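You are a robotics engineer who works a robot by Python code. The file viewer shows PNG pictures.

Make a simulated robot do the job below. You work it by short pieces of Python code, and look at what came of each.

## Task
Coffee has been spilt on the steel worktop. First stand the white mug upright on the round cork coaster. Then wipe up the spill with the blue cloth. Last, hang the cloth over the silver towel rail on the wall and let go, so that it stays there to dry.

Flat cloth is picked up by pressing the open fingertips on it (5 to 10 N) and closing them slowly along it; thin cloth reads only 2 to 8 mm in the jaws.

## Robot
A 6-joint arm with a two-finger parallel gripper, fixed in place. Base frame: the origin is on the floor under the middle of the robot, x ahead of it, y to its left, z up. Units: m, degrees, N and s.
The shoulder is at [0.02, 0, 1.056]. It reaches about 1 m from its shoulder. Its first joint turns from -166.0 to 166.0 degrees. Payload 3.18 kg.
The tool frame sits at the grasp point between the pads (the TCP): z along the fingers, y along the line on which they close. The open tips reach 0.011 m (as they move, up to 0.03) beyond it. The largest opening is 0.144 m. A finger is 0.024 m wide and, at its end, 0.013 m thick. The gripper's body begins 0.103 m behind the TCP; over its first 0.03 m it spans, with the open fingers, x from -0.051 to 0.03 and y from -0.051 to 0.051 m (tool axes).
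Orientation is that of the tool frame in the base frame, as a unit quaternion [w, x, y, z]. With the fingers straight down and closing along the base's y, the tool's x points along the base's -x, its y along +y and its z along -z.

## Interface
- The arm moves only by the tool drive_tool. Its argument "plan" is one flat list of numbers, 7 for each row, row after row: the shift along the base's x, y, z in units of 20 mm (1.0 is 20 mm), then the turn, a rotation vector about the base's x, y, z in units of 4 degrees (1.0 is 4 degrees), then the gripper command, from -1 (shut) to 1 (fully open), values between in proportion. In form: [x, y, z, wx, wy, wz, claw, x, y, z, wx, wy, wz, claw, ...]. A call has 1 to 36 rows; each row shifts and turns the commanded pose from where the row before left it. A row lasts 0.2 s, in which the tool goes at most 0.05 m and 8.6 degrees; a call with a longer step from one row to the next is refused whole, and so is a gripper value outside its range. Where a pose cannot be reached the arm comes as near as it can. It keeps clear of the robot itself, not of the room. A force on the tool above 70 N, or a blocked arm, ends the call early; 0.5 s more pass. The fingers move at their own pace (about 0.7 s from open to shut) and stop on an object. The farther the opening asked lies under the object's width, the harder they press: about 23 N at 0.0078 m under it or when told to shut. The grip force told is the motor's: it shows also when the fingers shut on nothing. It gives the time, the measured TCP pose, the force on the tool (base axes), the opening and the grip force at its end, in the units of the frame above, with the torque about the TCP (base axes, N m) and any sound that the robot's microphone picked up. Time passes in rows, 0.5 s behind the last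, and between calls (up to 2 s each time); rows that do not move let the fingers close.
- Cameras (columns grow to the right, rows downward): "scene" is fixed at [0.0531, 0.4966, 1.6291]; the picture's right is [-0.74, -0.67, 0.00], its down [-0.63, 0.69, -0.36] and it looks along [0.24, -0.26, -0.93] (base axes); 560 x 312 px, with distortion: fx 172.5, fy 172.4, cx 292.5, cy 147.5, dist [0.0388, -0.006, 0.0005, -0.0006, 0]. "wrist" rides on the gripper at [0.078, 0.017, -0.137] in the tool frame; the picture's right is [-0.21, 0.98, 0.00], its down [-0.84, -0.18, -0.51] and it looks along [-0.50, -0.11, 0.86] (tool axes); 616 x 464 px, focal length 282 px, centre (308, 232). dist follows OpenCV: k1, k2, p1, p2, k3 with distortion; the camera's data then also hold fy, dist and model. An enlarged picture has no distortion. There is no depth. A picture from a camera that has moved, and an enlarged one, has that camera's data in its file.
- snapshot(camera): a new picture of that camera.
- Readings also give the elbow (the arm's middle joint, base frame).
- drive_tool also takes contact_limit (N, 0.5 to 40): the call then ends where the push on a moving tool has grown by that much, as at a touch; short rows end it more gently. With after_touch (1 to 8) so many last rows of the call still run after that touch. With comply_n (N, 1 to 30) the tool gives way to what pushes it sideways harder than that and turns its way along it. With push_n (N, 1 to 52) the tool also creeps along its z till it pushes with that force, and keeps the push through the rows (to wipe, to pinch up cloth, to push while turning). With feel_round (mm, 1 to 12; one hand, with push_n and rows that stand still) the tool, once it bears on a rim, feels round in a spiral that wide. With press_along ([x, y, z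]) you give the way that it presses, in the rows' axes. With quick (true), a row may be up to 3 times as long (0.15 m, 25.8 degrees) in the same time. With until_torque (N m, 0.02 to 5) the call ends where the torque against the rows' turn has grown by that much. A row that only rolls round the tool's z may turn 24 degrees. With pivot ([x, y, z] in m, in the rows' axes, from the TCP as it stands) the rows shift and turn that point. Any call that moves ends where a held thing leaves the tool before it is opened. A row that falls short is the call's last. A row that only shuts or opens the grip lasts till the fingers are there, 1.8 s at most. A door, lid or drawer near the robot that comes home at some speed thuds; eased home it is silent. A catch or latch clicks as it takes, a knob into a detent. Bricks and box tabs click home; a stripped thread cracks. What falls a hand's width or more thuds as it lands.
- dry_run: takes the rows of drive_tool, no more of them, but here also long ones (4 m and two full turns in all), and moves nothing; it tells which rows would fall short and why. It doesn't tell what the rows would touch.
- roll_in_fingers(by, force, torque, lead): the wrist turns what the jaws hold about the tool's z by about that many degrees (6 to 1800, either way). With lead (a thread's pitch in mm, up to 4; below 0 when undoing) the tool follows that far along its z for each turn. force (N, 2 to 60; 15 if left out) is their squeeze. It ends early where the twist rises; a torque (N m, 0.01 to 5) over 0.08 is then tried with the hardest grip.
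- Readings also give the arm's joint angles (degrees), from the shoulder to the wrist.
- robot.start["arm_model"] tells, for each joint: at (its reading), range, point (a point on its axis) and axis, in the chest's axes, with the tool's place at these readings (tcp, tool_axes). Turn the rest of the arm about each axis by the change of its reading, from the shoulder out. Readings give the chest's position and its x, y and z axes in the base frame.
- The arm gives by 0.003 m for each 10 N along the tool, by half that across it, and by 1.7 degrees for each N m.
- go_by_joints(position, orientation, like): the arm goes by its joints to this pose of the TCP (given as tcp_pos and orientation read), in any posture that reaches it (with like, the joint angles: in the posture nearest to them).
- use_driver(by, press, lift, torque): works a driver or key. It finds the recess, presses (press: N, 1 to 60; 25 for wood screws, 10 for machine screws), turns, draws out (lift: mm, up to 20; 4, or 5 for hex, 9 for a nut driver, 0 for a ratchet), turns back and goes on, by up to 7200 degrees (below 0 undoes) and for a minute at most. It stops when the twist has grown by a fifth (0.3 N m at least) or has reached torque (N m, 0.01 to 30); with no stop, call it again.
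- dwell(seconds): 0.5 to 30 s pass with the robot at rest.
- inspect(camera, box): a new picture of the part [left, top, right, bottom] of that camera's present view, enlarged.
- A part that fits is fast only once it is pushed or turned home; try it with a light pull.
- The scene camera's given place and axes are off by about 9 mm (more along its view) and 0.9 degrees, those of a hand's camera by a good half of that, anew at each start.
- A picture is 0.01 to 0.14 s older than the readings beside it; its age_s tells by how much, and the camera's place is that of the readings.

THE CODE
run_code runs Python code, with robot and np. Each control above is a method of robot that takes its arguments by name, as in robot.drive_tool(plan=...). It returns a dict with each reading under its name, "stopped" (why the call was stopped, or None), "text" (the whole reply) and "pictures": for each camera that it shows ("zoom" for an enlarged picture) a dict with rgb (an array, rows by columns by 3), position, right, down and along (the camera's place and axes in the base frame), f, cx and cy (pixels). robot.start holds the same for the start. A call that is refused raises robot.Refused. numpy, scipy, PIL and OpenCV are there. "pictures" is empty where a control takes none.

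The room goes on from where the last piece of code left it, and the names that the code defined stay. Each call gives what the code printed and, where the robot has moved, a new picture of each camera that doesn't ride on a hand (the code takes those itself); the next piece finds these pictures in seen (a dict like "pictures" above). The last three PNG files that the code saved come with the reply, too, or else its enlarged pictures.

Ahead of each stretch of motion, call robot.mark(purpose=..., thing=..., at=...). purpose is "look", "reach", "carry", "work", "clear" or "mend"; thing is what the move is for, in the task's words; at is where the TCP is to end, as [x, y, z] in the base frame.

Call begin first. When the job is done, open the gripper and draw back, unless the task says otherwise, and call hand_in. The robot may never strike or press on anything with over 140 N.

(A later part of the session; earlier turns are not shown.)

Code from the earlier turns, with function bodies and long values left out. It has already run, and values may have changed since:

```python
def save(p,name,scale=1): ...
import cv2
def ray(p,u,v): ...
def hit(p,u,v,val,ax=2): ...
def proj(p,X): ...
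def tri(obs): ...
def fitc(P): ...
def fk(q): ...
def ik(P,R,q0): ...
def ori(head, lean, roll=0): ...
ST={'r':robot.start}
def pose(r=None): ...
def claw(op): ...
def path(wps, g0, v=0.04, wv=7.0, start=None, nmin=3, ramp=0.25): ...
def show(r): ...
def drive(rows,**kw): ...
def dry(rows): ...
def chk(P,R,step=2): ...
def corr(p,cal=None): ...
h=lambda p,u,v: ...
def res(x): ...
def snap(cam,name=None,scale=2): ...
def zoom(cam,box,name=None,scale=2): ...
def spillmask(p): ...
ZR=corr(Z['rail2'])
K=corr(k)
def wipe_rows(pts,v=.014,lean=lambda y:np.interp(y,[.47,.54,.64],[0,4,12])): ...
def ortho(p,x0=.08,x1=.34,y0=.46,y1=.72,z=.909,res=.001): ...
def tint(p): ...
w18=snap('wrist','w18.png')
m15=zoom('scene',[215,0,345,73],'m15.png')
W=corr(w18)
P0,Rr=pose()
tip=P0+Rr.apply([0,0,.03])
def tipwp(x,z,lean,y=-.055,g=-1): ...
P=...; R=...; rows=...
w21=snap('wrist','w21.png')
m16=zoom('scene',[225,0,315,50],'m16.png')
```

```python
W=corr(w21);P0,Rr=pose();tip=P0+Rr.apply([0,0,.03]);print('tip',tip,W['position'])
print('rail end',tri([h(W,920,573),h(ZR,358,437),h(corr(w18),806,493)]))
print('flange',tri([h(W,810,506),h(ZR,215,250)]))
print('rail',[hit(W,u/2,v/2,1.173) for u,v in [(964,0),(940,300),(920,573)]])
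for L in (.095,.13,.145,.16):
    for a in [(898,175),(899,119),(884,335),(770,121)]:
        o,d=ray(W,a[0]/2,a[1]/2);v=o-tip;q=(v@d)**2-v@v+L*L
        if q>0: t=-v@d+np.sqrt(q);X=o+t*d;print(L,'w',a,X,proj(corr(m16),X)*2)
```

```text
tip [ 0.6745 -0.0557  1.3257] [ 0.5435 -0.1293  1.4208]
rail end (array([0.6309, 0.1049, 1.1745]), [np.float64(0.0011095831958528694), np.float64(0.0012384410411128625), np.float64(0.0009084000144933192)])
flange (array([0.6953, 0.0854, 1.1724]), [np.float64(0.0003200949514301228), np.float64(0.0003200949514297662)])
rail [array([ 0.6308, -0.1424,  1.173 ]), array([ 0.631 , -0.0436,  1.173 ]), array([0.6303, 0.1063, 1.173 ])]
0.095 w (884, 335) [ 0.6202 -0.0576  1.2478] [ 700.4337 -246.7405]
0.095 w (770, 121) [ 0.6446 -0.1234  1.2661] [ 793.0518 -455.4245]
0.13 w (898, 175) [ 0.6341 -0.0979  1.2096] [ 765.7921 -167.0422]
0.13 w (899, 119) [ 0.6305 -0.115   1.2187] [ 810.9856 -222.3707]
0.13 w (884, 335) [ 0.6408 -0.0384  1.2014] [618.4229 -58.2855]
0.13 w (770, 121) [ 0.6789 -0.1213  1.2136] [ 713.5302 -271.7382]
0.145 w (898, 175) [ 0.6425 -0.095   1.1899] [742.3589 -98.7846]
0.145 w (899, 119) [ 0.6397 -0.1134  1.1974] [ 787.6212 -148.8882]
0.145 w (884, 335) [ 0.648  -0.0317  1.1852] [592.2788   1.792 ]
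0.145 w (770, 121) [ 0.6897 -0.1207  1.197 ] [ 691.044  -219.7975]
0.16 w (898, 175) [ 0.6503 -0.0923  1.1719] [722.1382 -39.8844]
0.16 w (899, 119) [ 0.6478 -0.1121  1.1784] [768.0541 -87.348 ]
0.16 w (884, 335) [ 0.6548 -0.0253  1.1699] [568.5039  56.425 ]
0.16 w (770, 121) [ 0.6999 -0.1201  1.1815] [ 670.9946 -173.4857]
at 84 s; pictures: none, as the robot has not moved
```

```python
rows,P,R=path([tipwp(.676,1.318,58),tipwp(.677,1.295,64)],-1,v=0.01,wv=4,ramp=0.25)
chk(P,R,3)
r=drive(rows)
w22=snap('wrist','w22.png');m17=zoom('scene',[225,0,315,50],'m17.png')
```

```text
0 [ 0.6528 -0.0558  1.3465] [  7.3  12.1   0.   67.6   6.6  54.5 -99. ] 0.0
3 [ 0.6511 -0.0551  1.3402] [   7.6    7.1    0.    79.8    9.5   40.1 -101.9] 0.0
6 [ 0.6501 -0.055   1.3192] [   7.9    3.3    0.    93.5   18.4   22.6 -110.8] 0.0
8 [ 0.65   -0.055   1.3082] [   8.     2.7    0.    97.6   24.7   17.4 -117.2] 0.0
{'time': 85.7, 'tcp_pos': [0.6483, -0.0552, 1.3069], 'orientation': [0.374, -0.597, 0.602, -0.375], 'contact_force': [0.1, -0.3, 0.4], 'torque': [0.01, 0.04, 0.01], 'opening': 0.0059, 'grip_force': 4.8, 'joint angles': [7.9, 2.4, 0.0, 98.1, 24.1, 17.1, -116.5], 'stopped': None}
at 86 s; pictures: scene, w22.png, m17.png
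```

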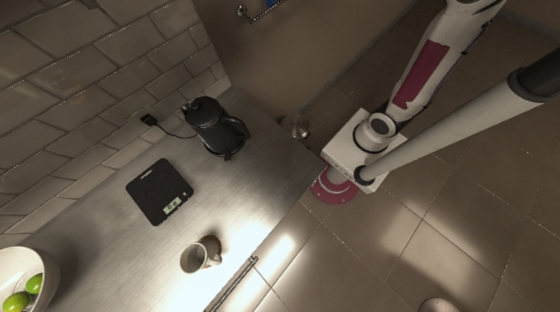

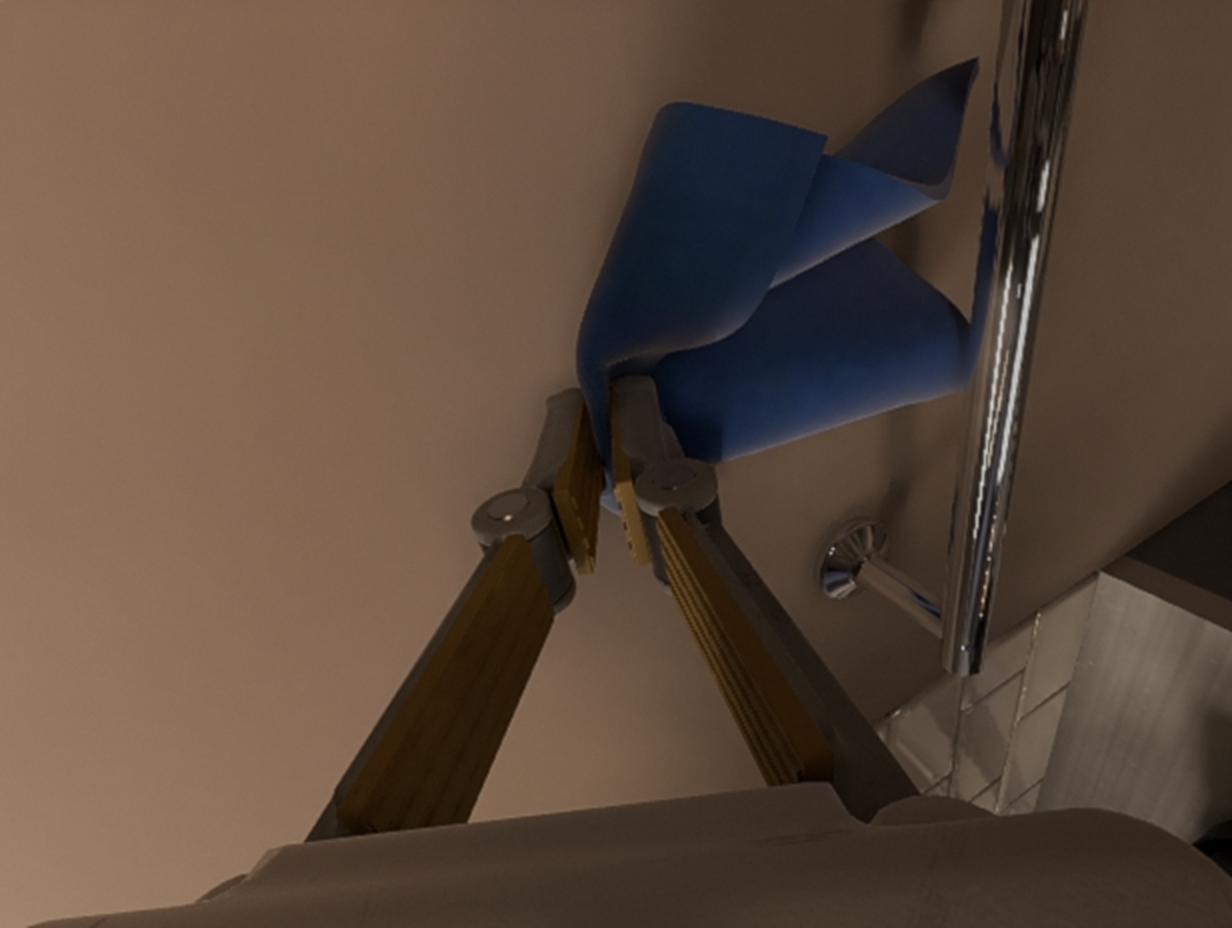

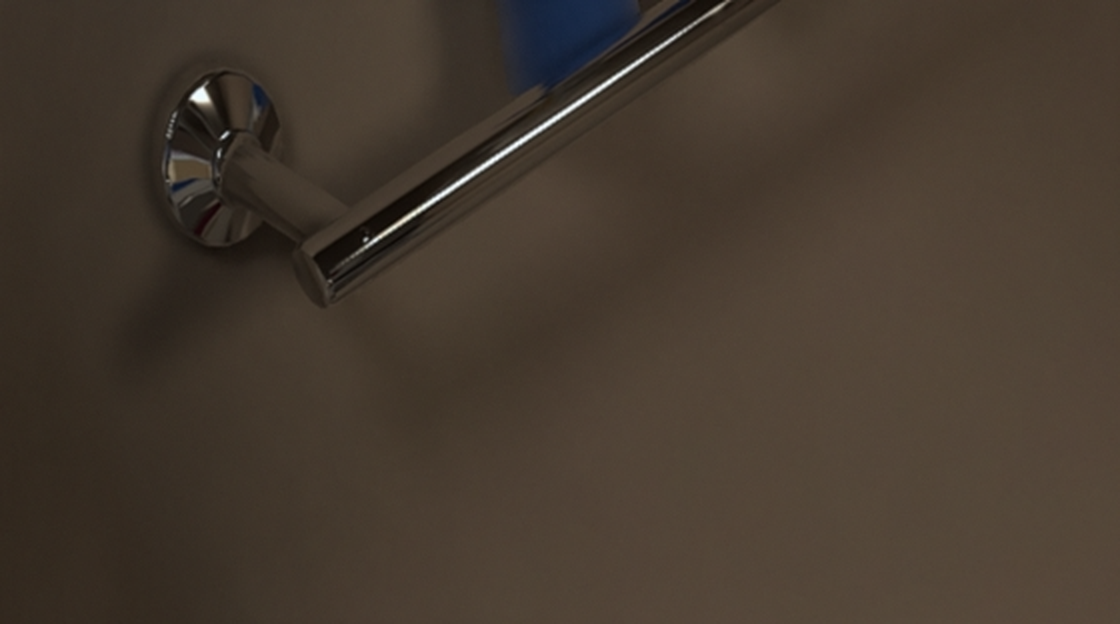

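```python
rows,P,R=path([tipwp(.674,1.268,63),tipwp(.657,1.252,60),tipwp(.622,1.246,55),tipwp(.592,1.222,51)],-1,v=0.011,wv=4,ramp=0.2)
chk(P,R,3)
robot.mark(purpose='carry',thing='blue cloth over the towel rail',at=[.56,-.055,1.19])
r=drive(rows)
w23=snap('wrist','w23.png');m18=zoom('scene',[230,0,330,56],'m18.png')
```

```text
0 [ 0.6483 -0.0552  1.3069] [   7.9    2.5    0.    98.1   23.8   17.1 -116. ] 0.0
3 [ 0.6478 -0.055   1.289 ] [   8.     2.8    0.   100.2   27.2   15.5 -119.9] 0.0
6 [ 0.6301 -0.055   1.2668] [   8.2    1.5    0.   103.1   24.6   17.3 -117.8] 0.0
9 [ 0.5986 -0.055   1.2634] [   8.7   -1.6    0.   104.    17.9   23.7 -111.5] 0.0
12 [ 0.574  -0.055   1.2472] [   9.1   -3.7    0.   106.9   16.2   26.3 -110.3] 0.0
14 [ 0.5687 -0.055   1.2409] [   9.1   -4.     0.   107.8   16.    26.5 -110.2] 0.0
{'time': 88.8, 'tcp_pos': [0.5692, -0.0561, 1.2415], 'orientation': [-0.306, 0.639, -0.637, 0.303], 'contact_force': [0.4, -0.3, -0.4], 'torque': [0.02, -0.01, -0.01], 'opening': 0.0059, 'grip_force': 4.9, 'joint angles': [9.3, -3.9, 0.0, 107.7, 16.7, 26.6, -111.0], 'stopped': None}
at 89 s; pictures: scene, w23.png, m18.png
```

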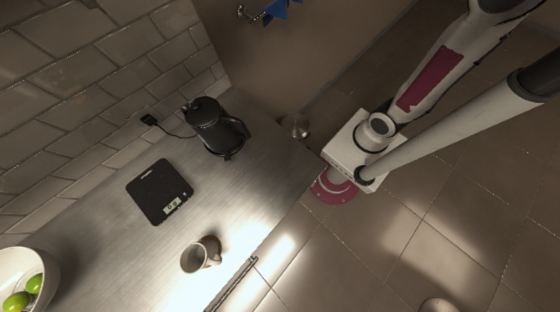

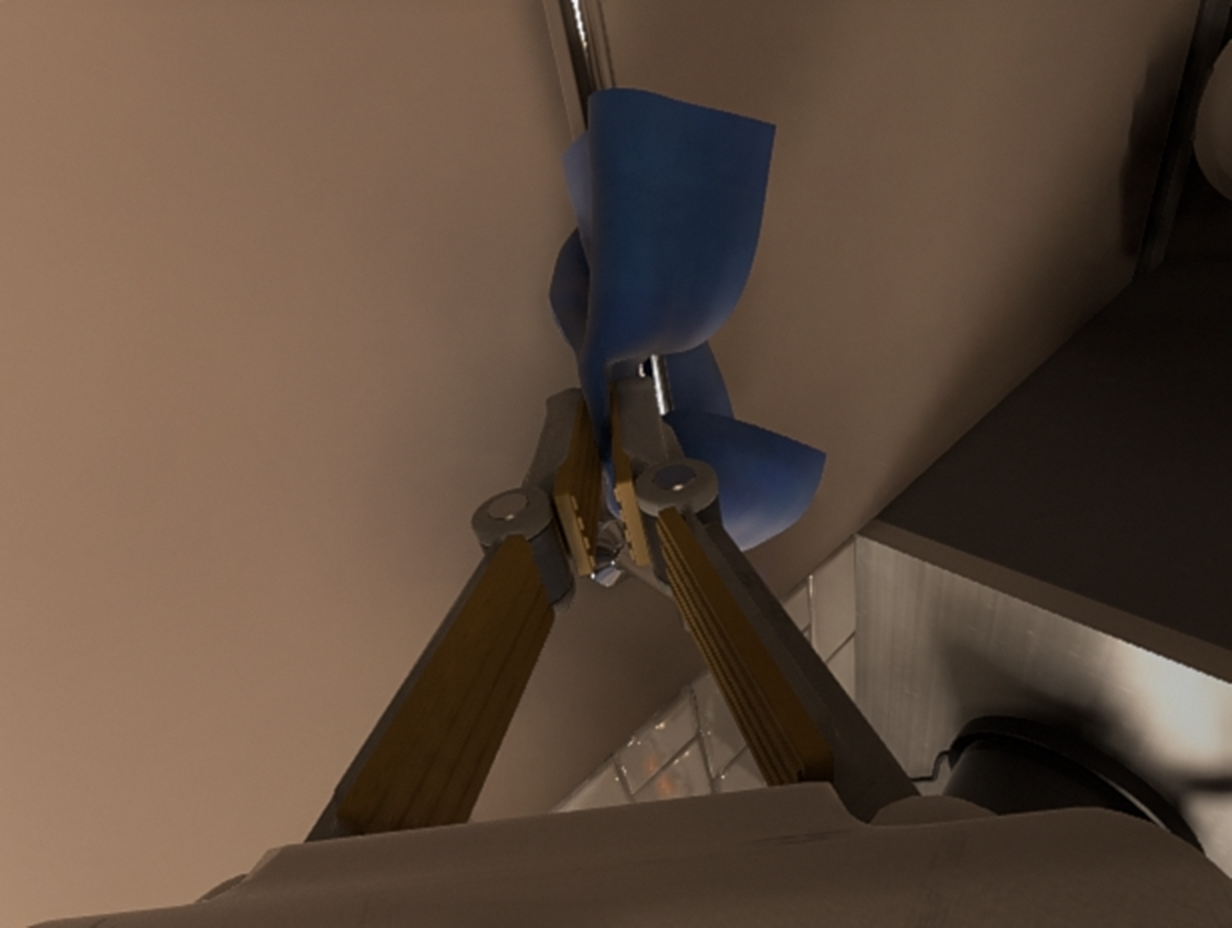

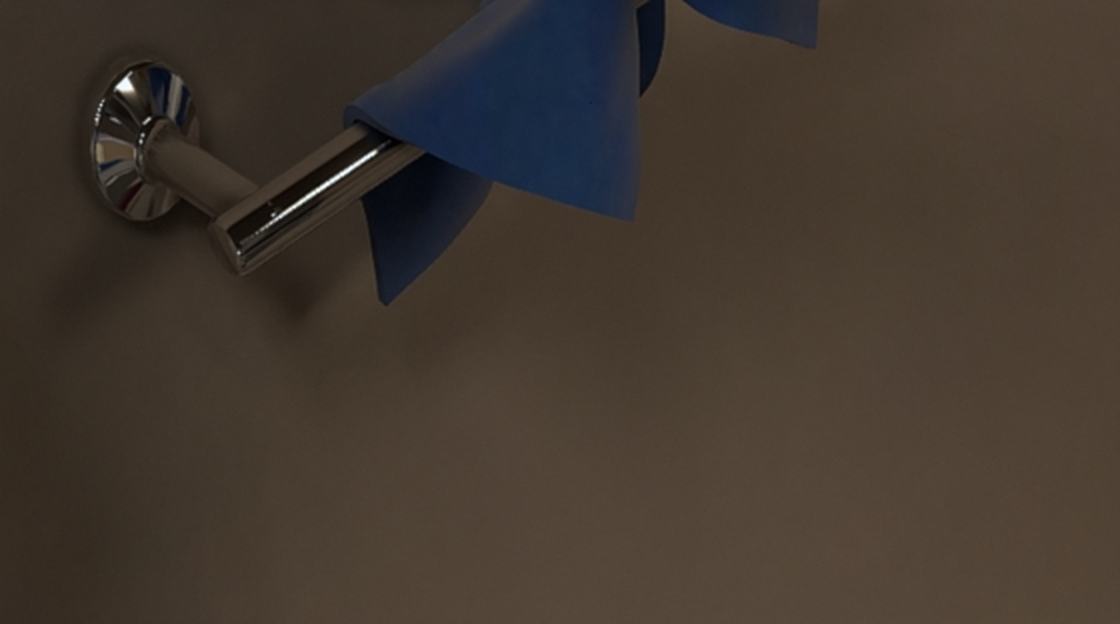

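```python
W=corr(w23);M=corr(m18);P0,Rr=pose();tip=P0+Rr.apply([0,0,.03]);print('tip',tip)
print('front +y',tri([h(W,826,454),h(M,634,220)]))
print('front -y',tri([h(W,775,126),h(M,816,48)]))
print('edge on rail +y',hit(M,352/2,108/2,1.187))
for xx in (.635,.645,.655,.665): print('back +y',hit(M,385/2,305/2,xx,0),hit(M,640/2,98/2,xx,0),hit(M,492/2,190/2,xx,0),hit(W,732/2,415/2,xx,0),hit(W,710/2,345/2,xx,0))
print('-y',hit(W,563/2,157/2,1.187),hit(W,592/2,93/2,1.187),hit(W,550/2,295/2,1.187))
```

```text
tip [ 0.5925 -0.0559  1.2226]
front +y (array([ 0.5595, -0.0175,  1.1557]), [np.float64(0.0006209382578036233), np.float64(0.0006209382578037161)])
front -y (array([ 0.5669, -0.122 ,  1.1633]), [np.float64(0.0005807285213992536), np.float64(0.0005807285213993481)])
edge on rail +y [0.6358 0.0402 1.187 ]
back +y [0.635  0.0394 1.1201] [ 0.635  -0.099   1.1302] [ 0.635  -0.0187  1.1337] [0.635  0.0014 1.1211] [ 0.635  -0.0388  1.1297]
back +y [0.645  0.0316 1.1116] [ 0.645  -0.1092  1.1218] [ 0.645  -0.0276  1.1254] [0.645  0.0087 1.1108] [ 0.645  -0.0337  1.1199]
back +y [0.655  0.0237 1.103 ] [ 0.655  -0.1195  1.1134] [ 0.655  -0.0365  1.117 ] [0.655  0.016  1.1004] [ 0.655  -0.0286  1.11  ]
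back +y [0.665  0.0159 1.0944] [ 0.665  -0.1297  1.105 ] [ 0.665  -0.0453  1.1087] [0.665  0.0233 1.0901] [ 0.665  -0.0236  1.1002]
-y [ 0.6327 -0.1264  1.187 ] [ 0.6107 -0.1407  1.187 ] [ 0.665  -0.0785  1.187 ]
at 89 s; pictures: none, as the robot has not moved
```

```python
rows,P,R=path([tipwp(.594,1.203,50),tipwp(.60,1.187,49)],-1,v=0.01,wv=4,ramp=0.25)
r=drive(rows)
w24=snap('wrist','w24.png');m19=zoom('scene',[230,0,330,56],'m19.png')
```

```text
{'time': 91.3, 'tcp_pos': [0.5769, -0.0535, 1.2051], 'orientation': [-0.294, 0.644, -0.643, 0.293], 'contact_force': [0.3, 0.1, 0.3], 'torque': [0.02, 0.02, 0.05], 'opening': 0.0059, 'grip_force': 5.4, 'joint angles': [8.6, -1.3, 0.0, 109.8, 16.6, 23.8, -111.1], 'stopped': None}
at 92 s; pictures: scene, w24.png, m19.png
```

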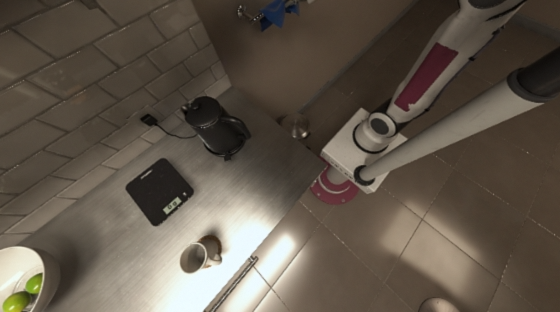

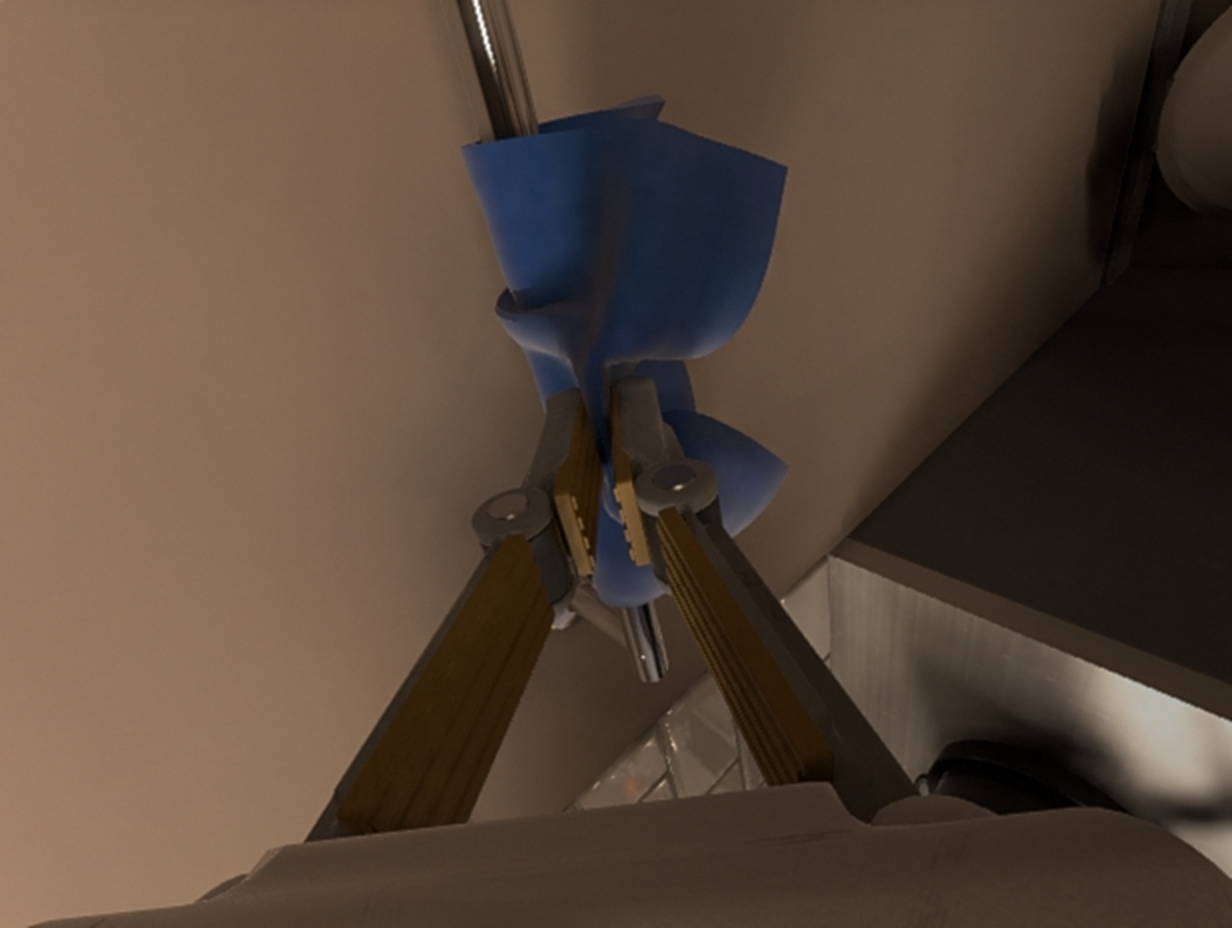

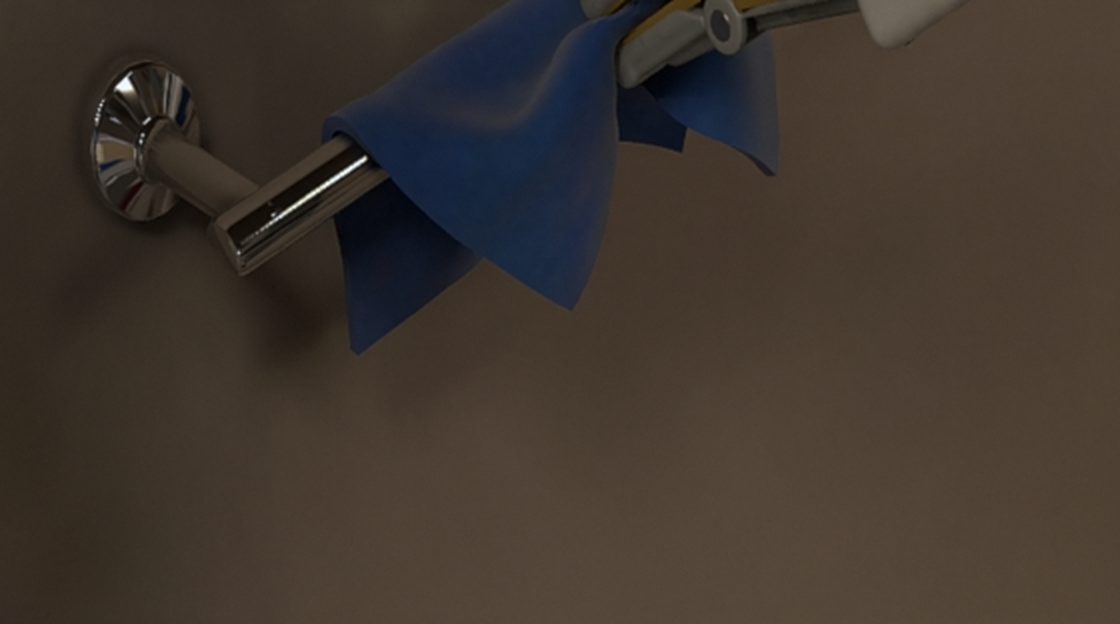

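```python
M=corr(m19);print('back corners',hit(M,356/2,354/2,.643,0),hit(M,683/2,152/2,.643,0))
end=tipwp(.47,1.235,49,g=claw(.10))
robot.mark(purpose='clear',thing='blue cloth',at=[float(a) for a in end[0]])
rows,P,R=path([tipwp(.565,1.198,49,g=claw(.05)),end],claw(.042),v=0.018,ramp=0.3)
rows=np.vstack([[0,0,0,0,0,0,claw(.042)],rows])
r=drive(rows)
w25=snap('wrist','w25.png');m20=zoom('scene',[230,0,330,56],'m20.png')
```

```text
back corners [0.643  0.0504 1.1035] [ 0.643  -0.1314  1.0929]
{'time': 95.3, 'tcp_pos': [0.4475, -0.0545, 1.255], 'orientation': [-0.292, 0.645, -0.642, 0.294], 'contact_force': [0.0, -0.5, 0.6], 'torque': [0.02, -0.01, -0.04], 'opening': 0.0993, 'grip_force': 0.0, 'joint angles': [13.6, -21.0, 0.0, 118.7, 17.9, 35.3, -114.0], 'stopped': None}
at 96 s; pictures: scene, w25.png, m20.png
```

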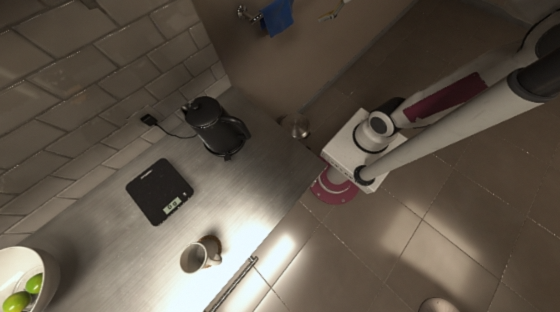

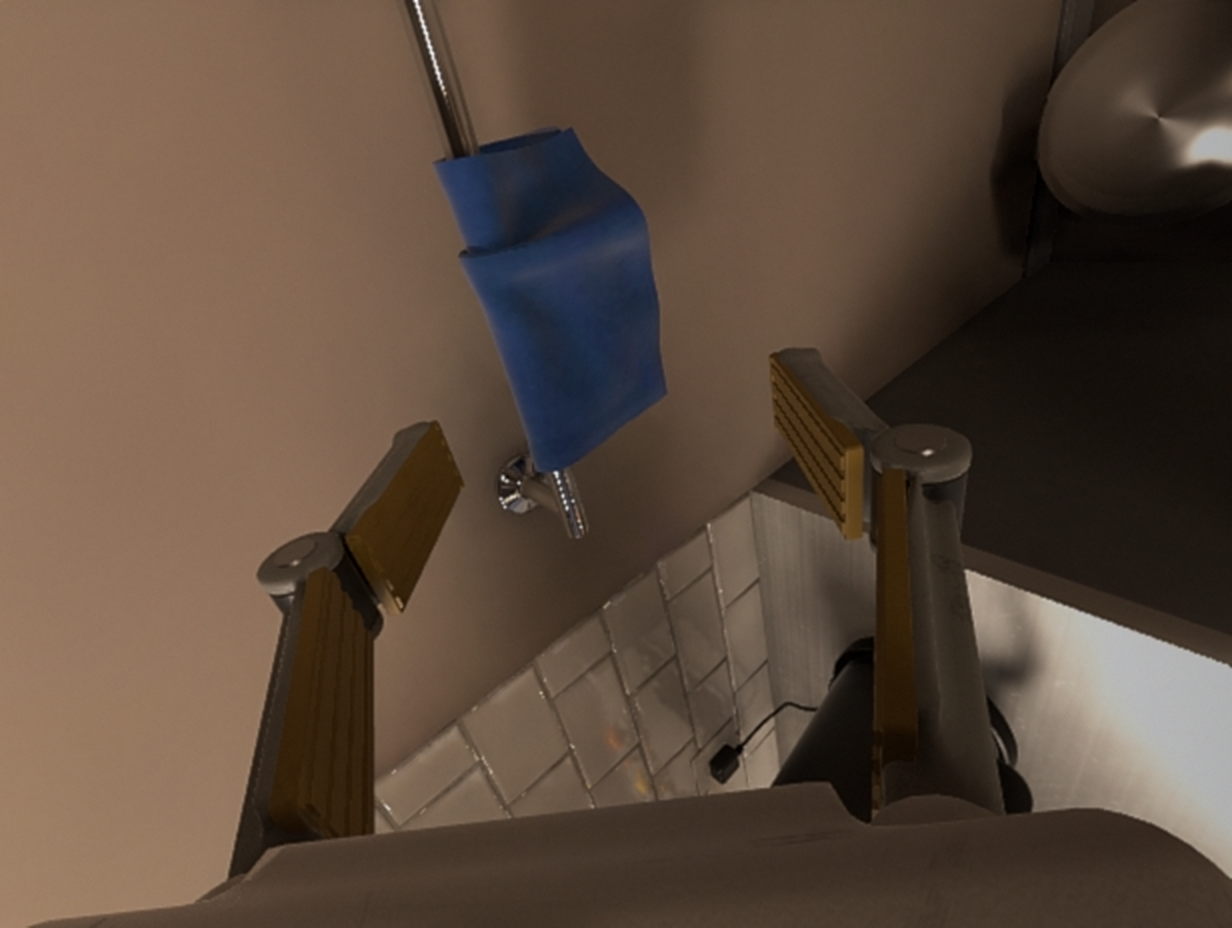

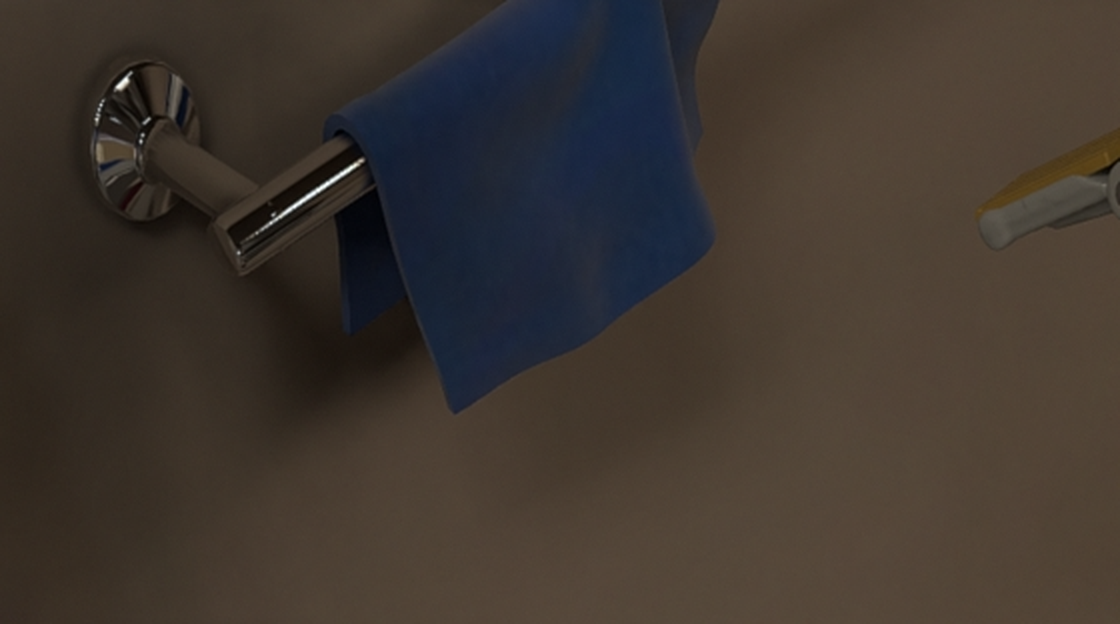

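```python
r=robot.dwell(seconds=4);ST['r']=r;show(r)
m21=zoom('scene',[230,0,330,56],'m21.png')
def blue(p):
    a=p['rgb'].astype(int);return (a[...,2]>a[...,0]+8)
for p in (m20,m21):
    b=cv2.morphologyEx(blue(p).astype(np.uint8),cv2.MORPH_OPEN,np.ones((3,3)));b[:,:140]=0;yy,xx=np.nonzero(b);print(b.sum(),yy.max(),yy[xx<185].max())
m22=zoom('scene',[120,85,330,285],'m22.png')
m23=zoom('scene',[175,185,300,280],'m23.png')
t=tint(m23);print(t[120,60:200:8].round(3))
```

```text
{'time': 100.6, 'tcp_pos': [0.4474, -0.0544, 1.2548], 'orientation': [-0.292, 0.645, -0.642, 0.294], 'contact_force': [-0.6, -0.4, -0.3], 'torque': [0.01, -0.01, 0.03], 'opening': 0.0993, 'grip_force': 0.0, 'joint angles': [13.6, -21.0, 0.0, 118.7, 17.8, 35.4, -114.0], 'stopped': None}
['mean force: [0.02, 0.04, -0.04]']
26476 205 166
25521 199 165
[0.179 0.18  0.179 0.178 0.179 0.168 0.156 0.15  0.146 0.145 0.147 0.144
 0.146 0.143 0.144 0.152 0.148 0.151]
at 101 s; pictures: scene, m21.png, m22.png, m23.png
```

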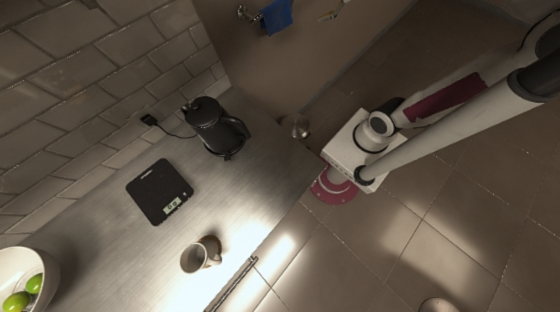

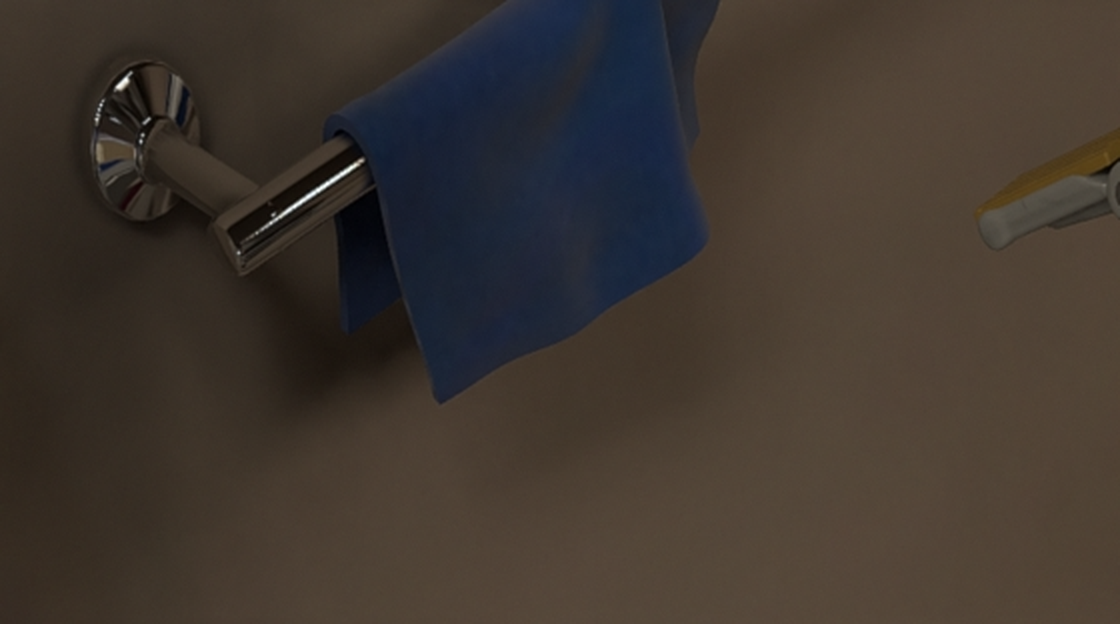

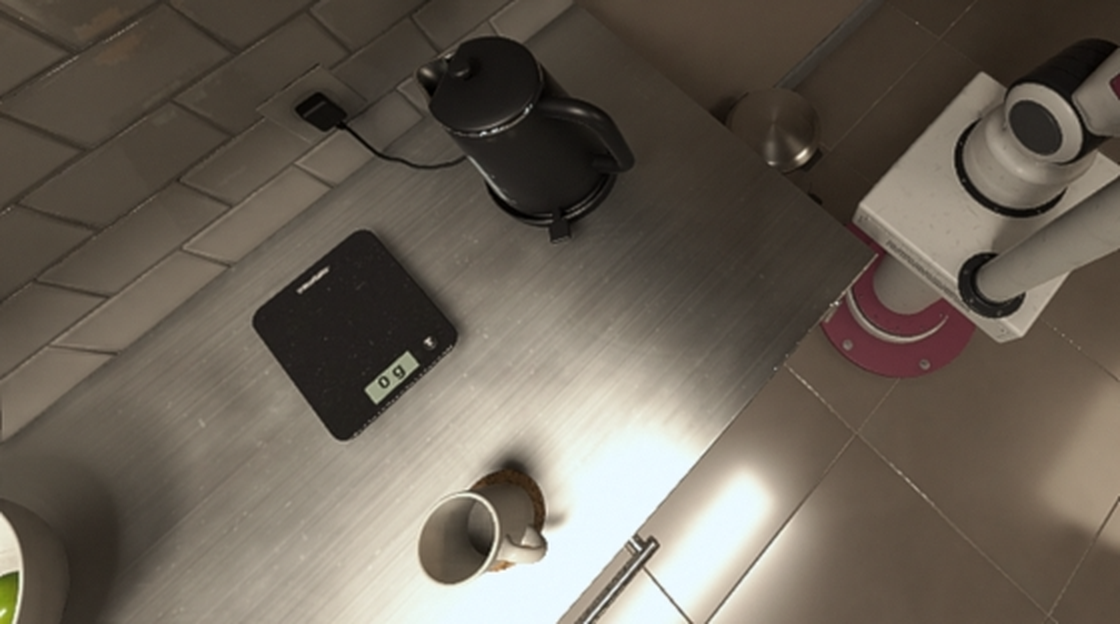

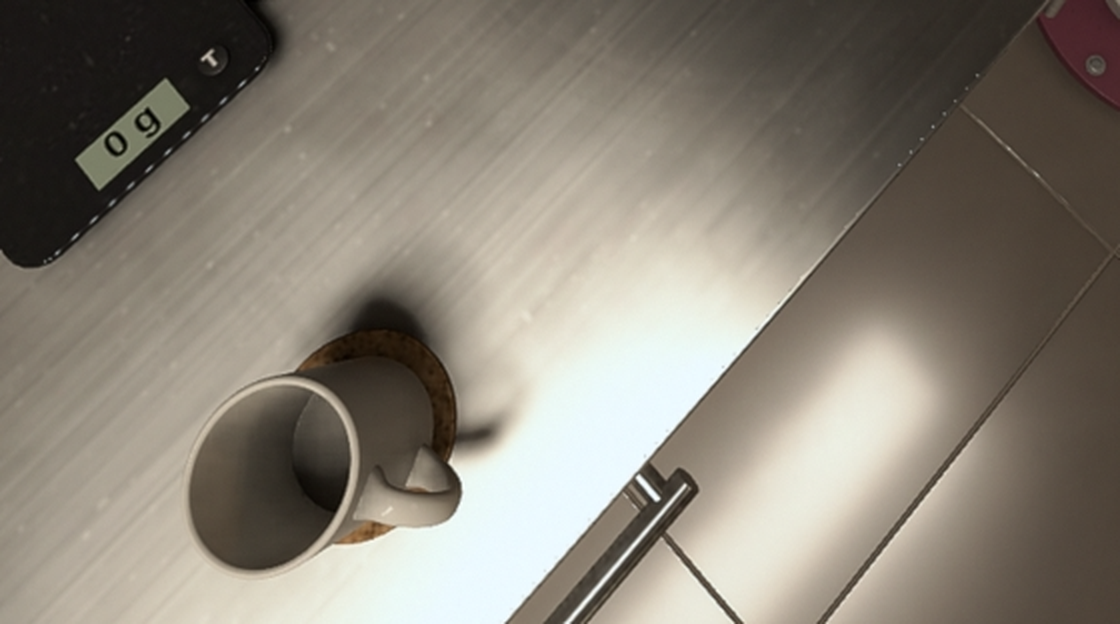

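Request:
hand_in()

```text
Handed in.
```

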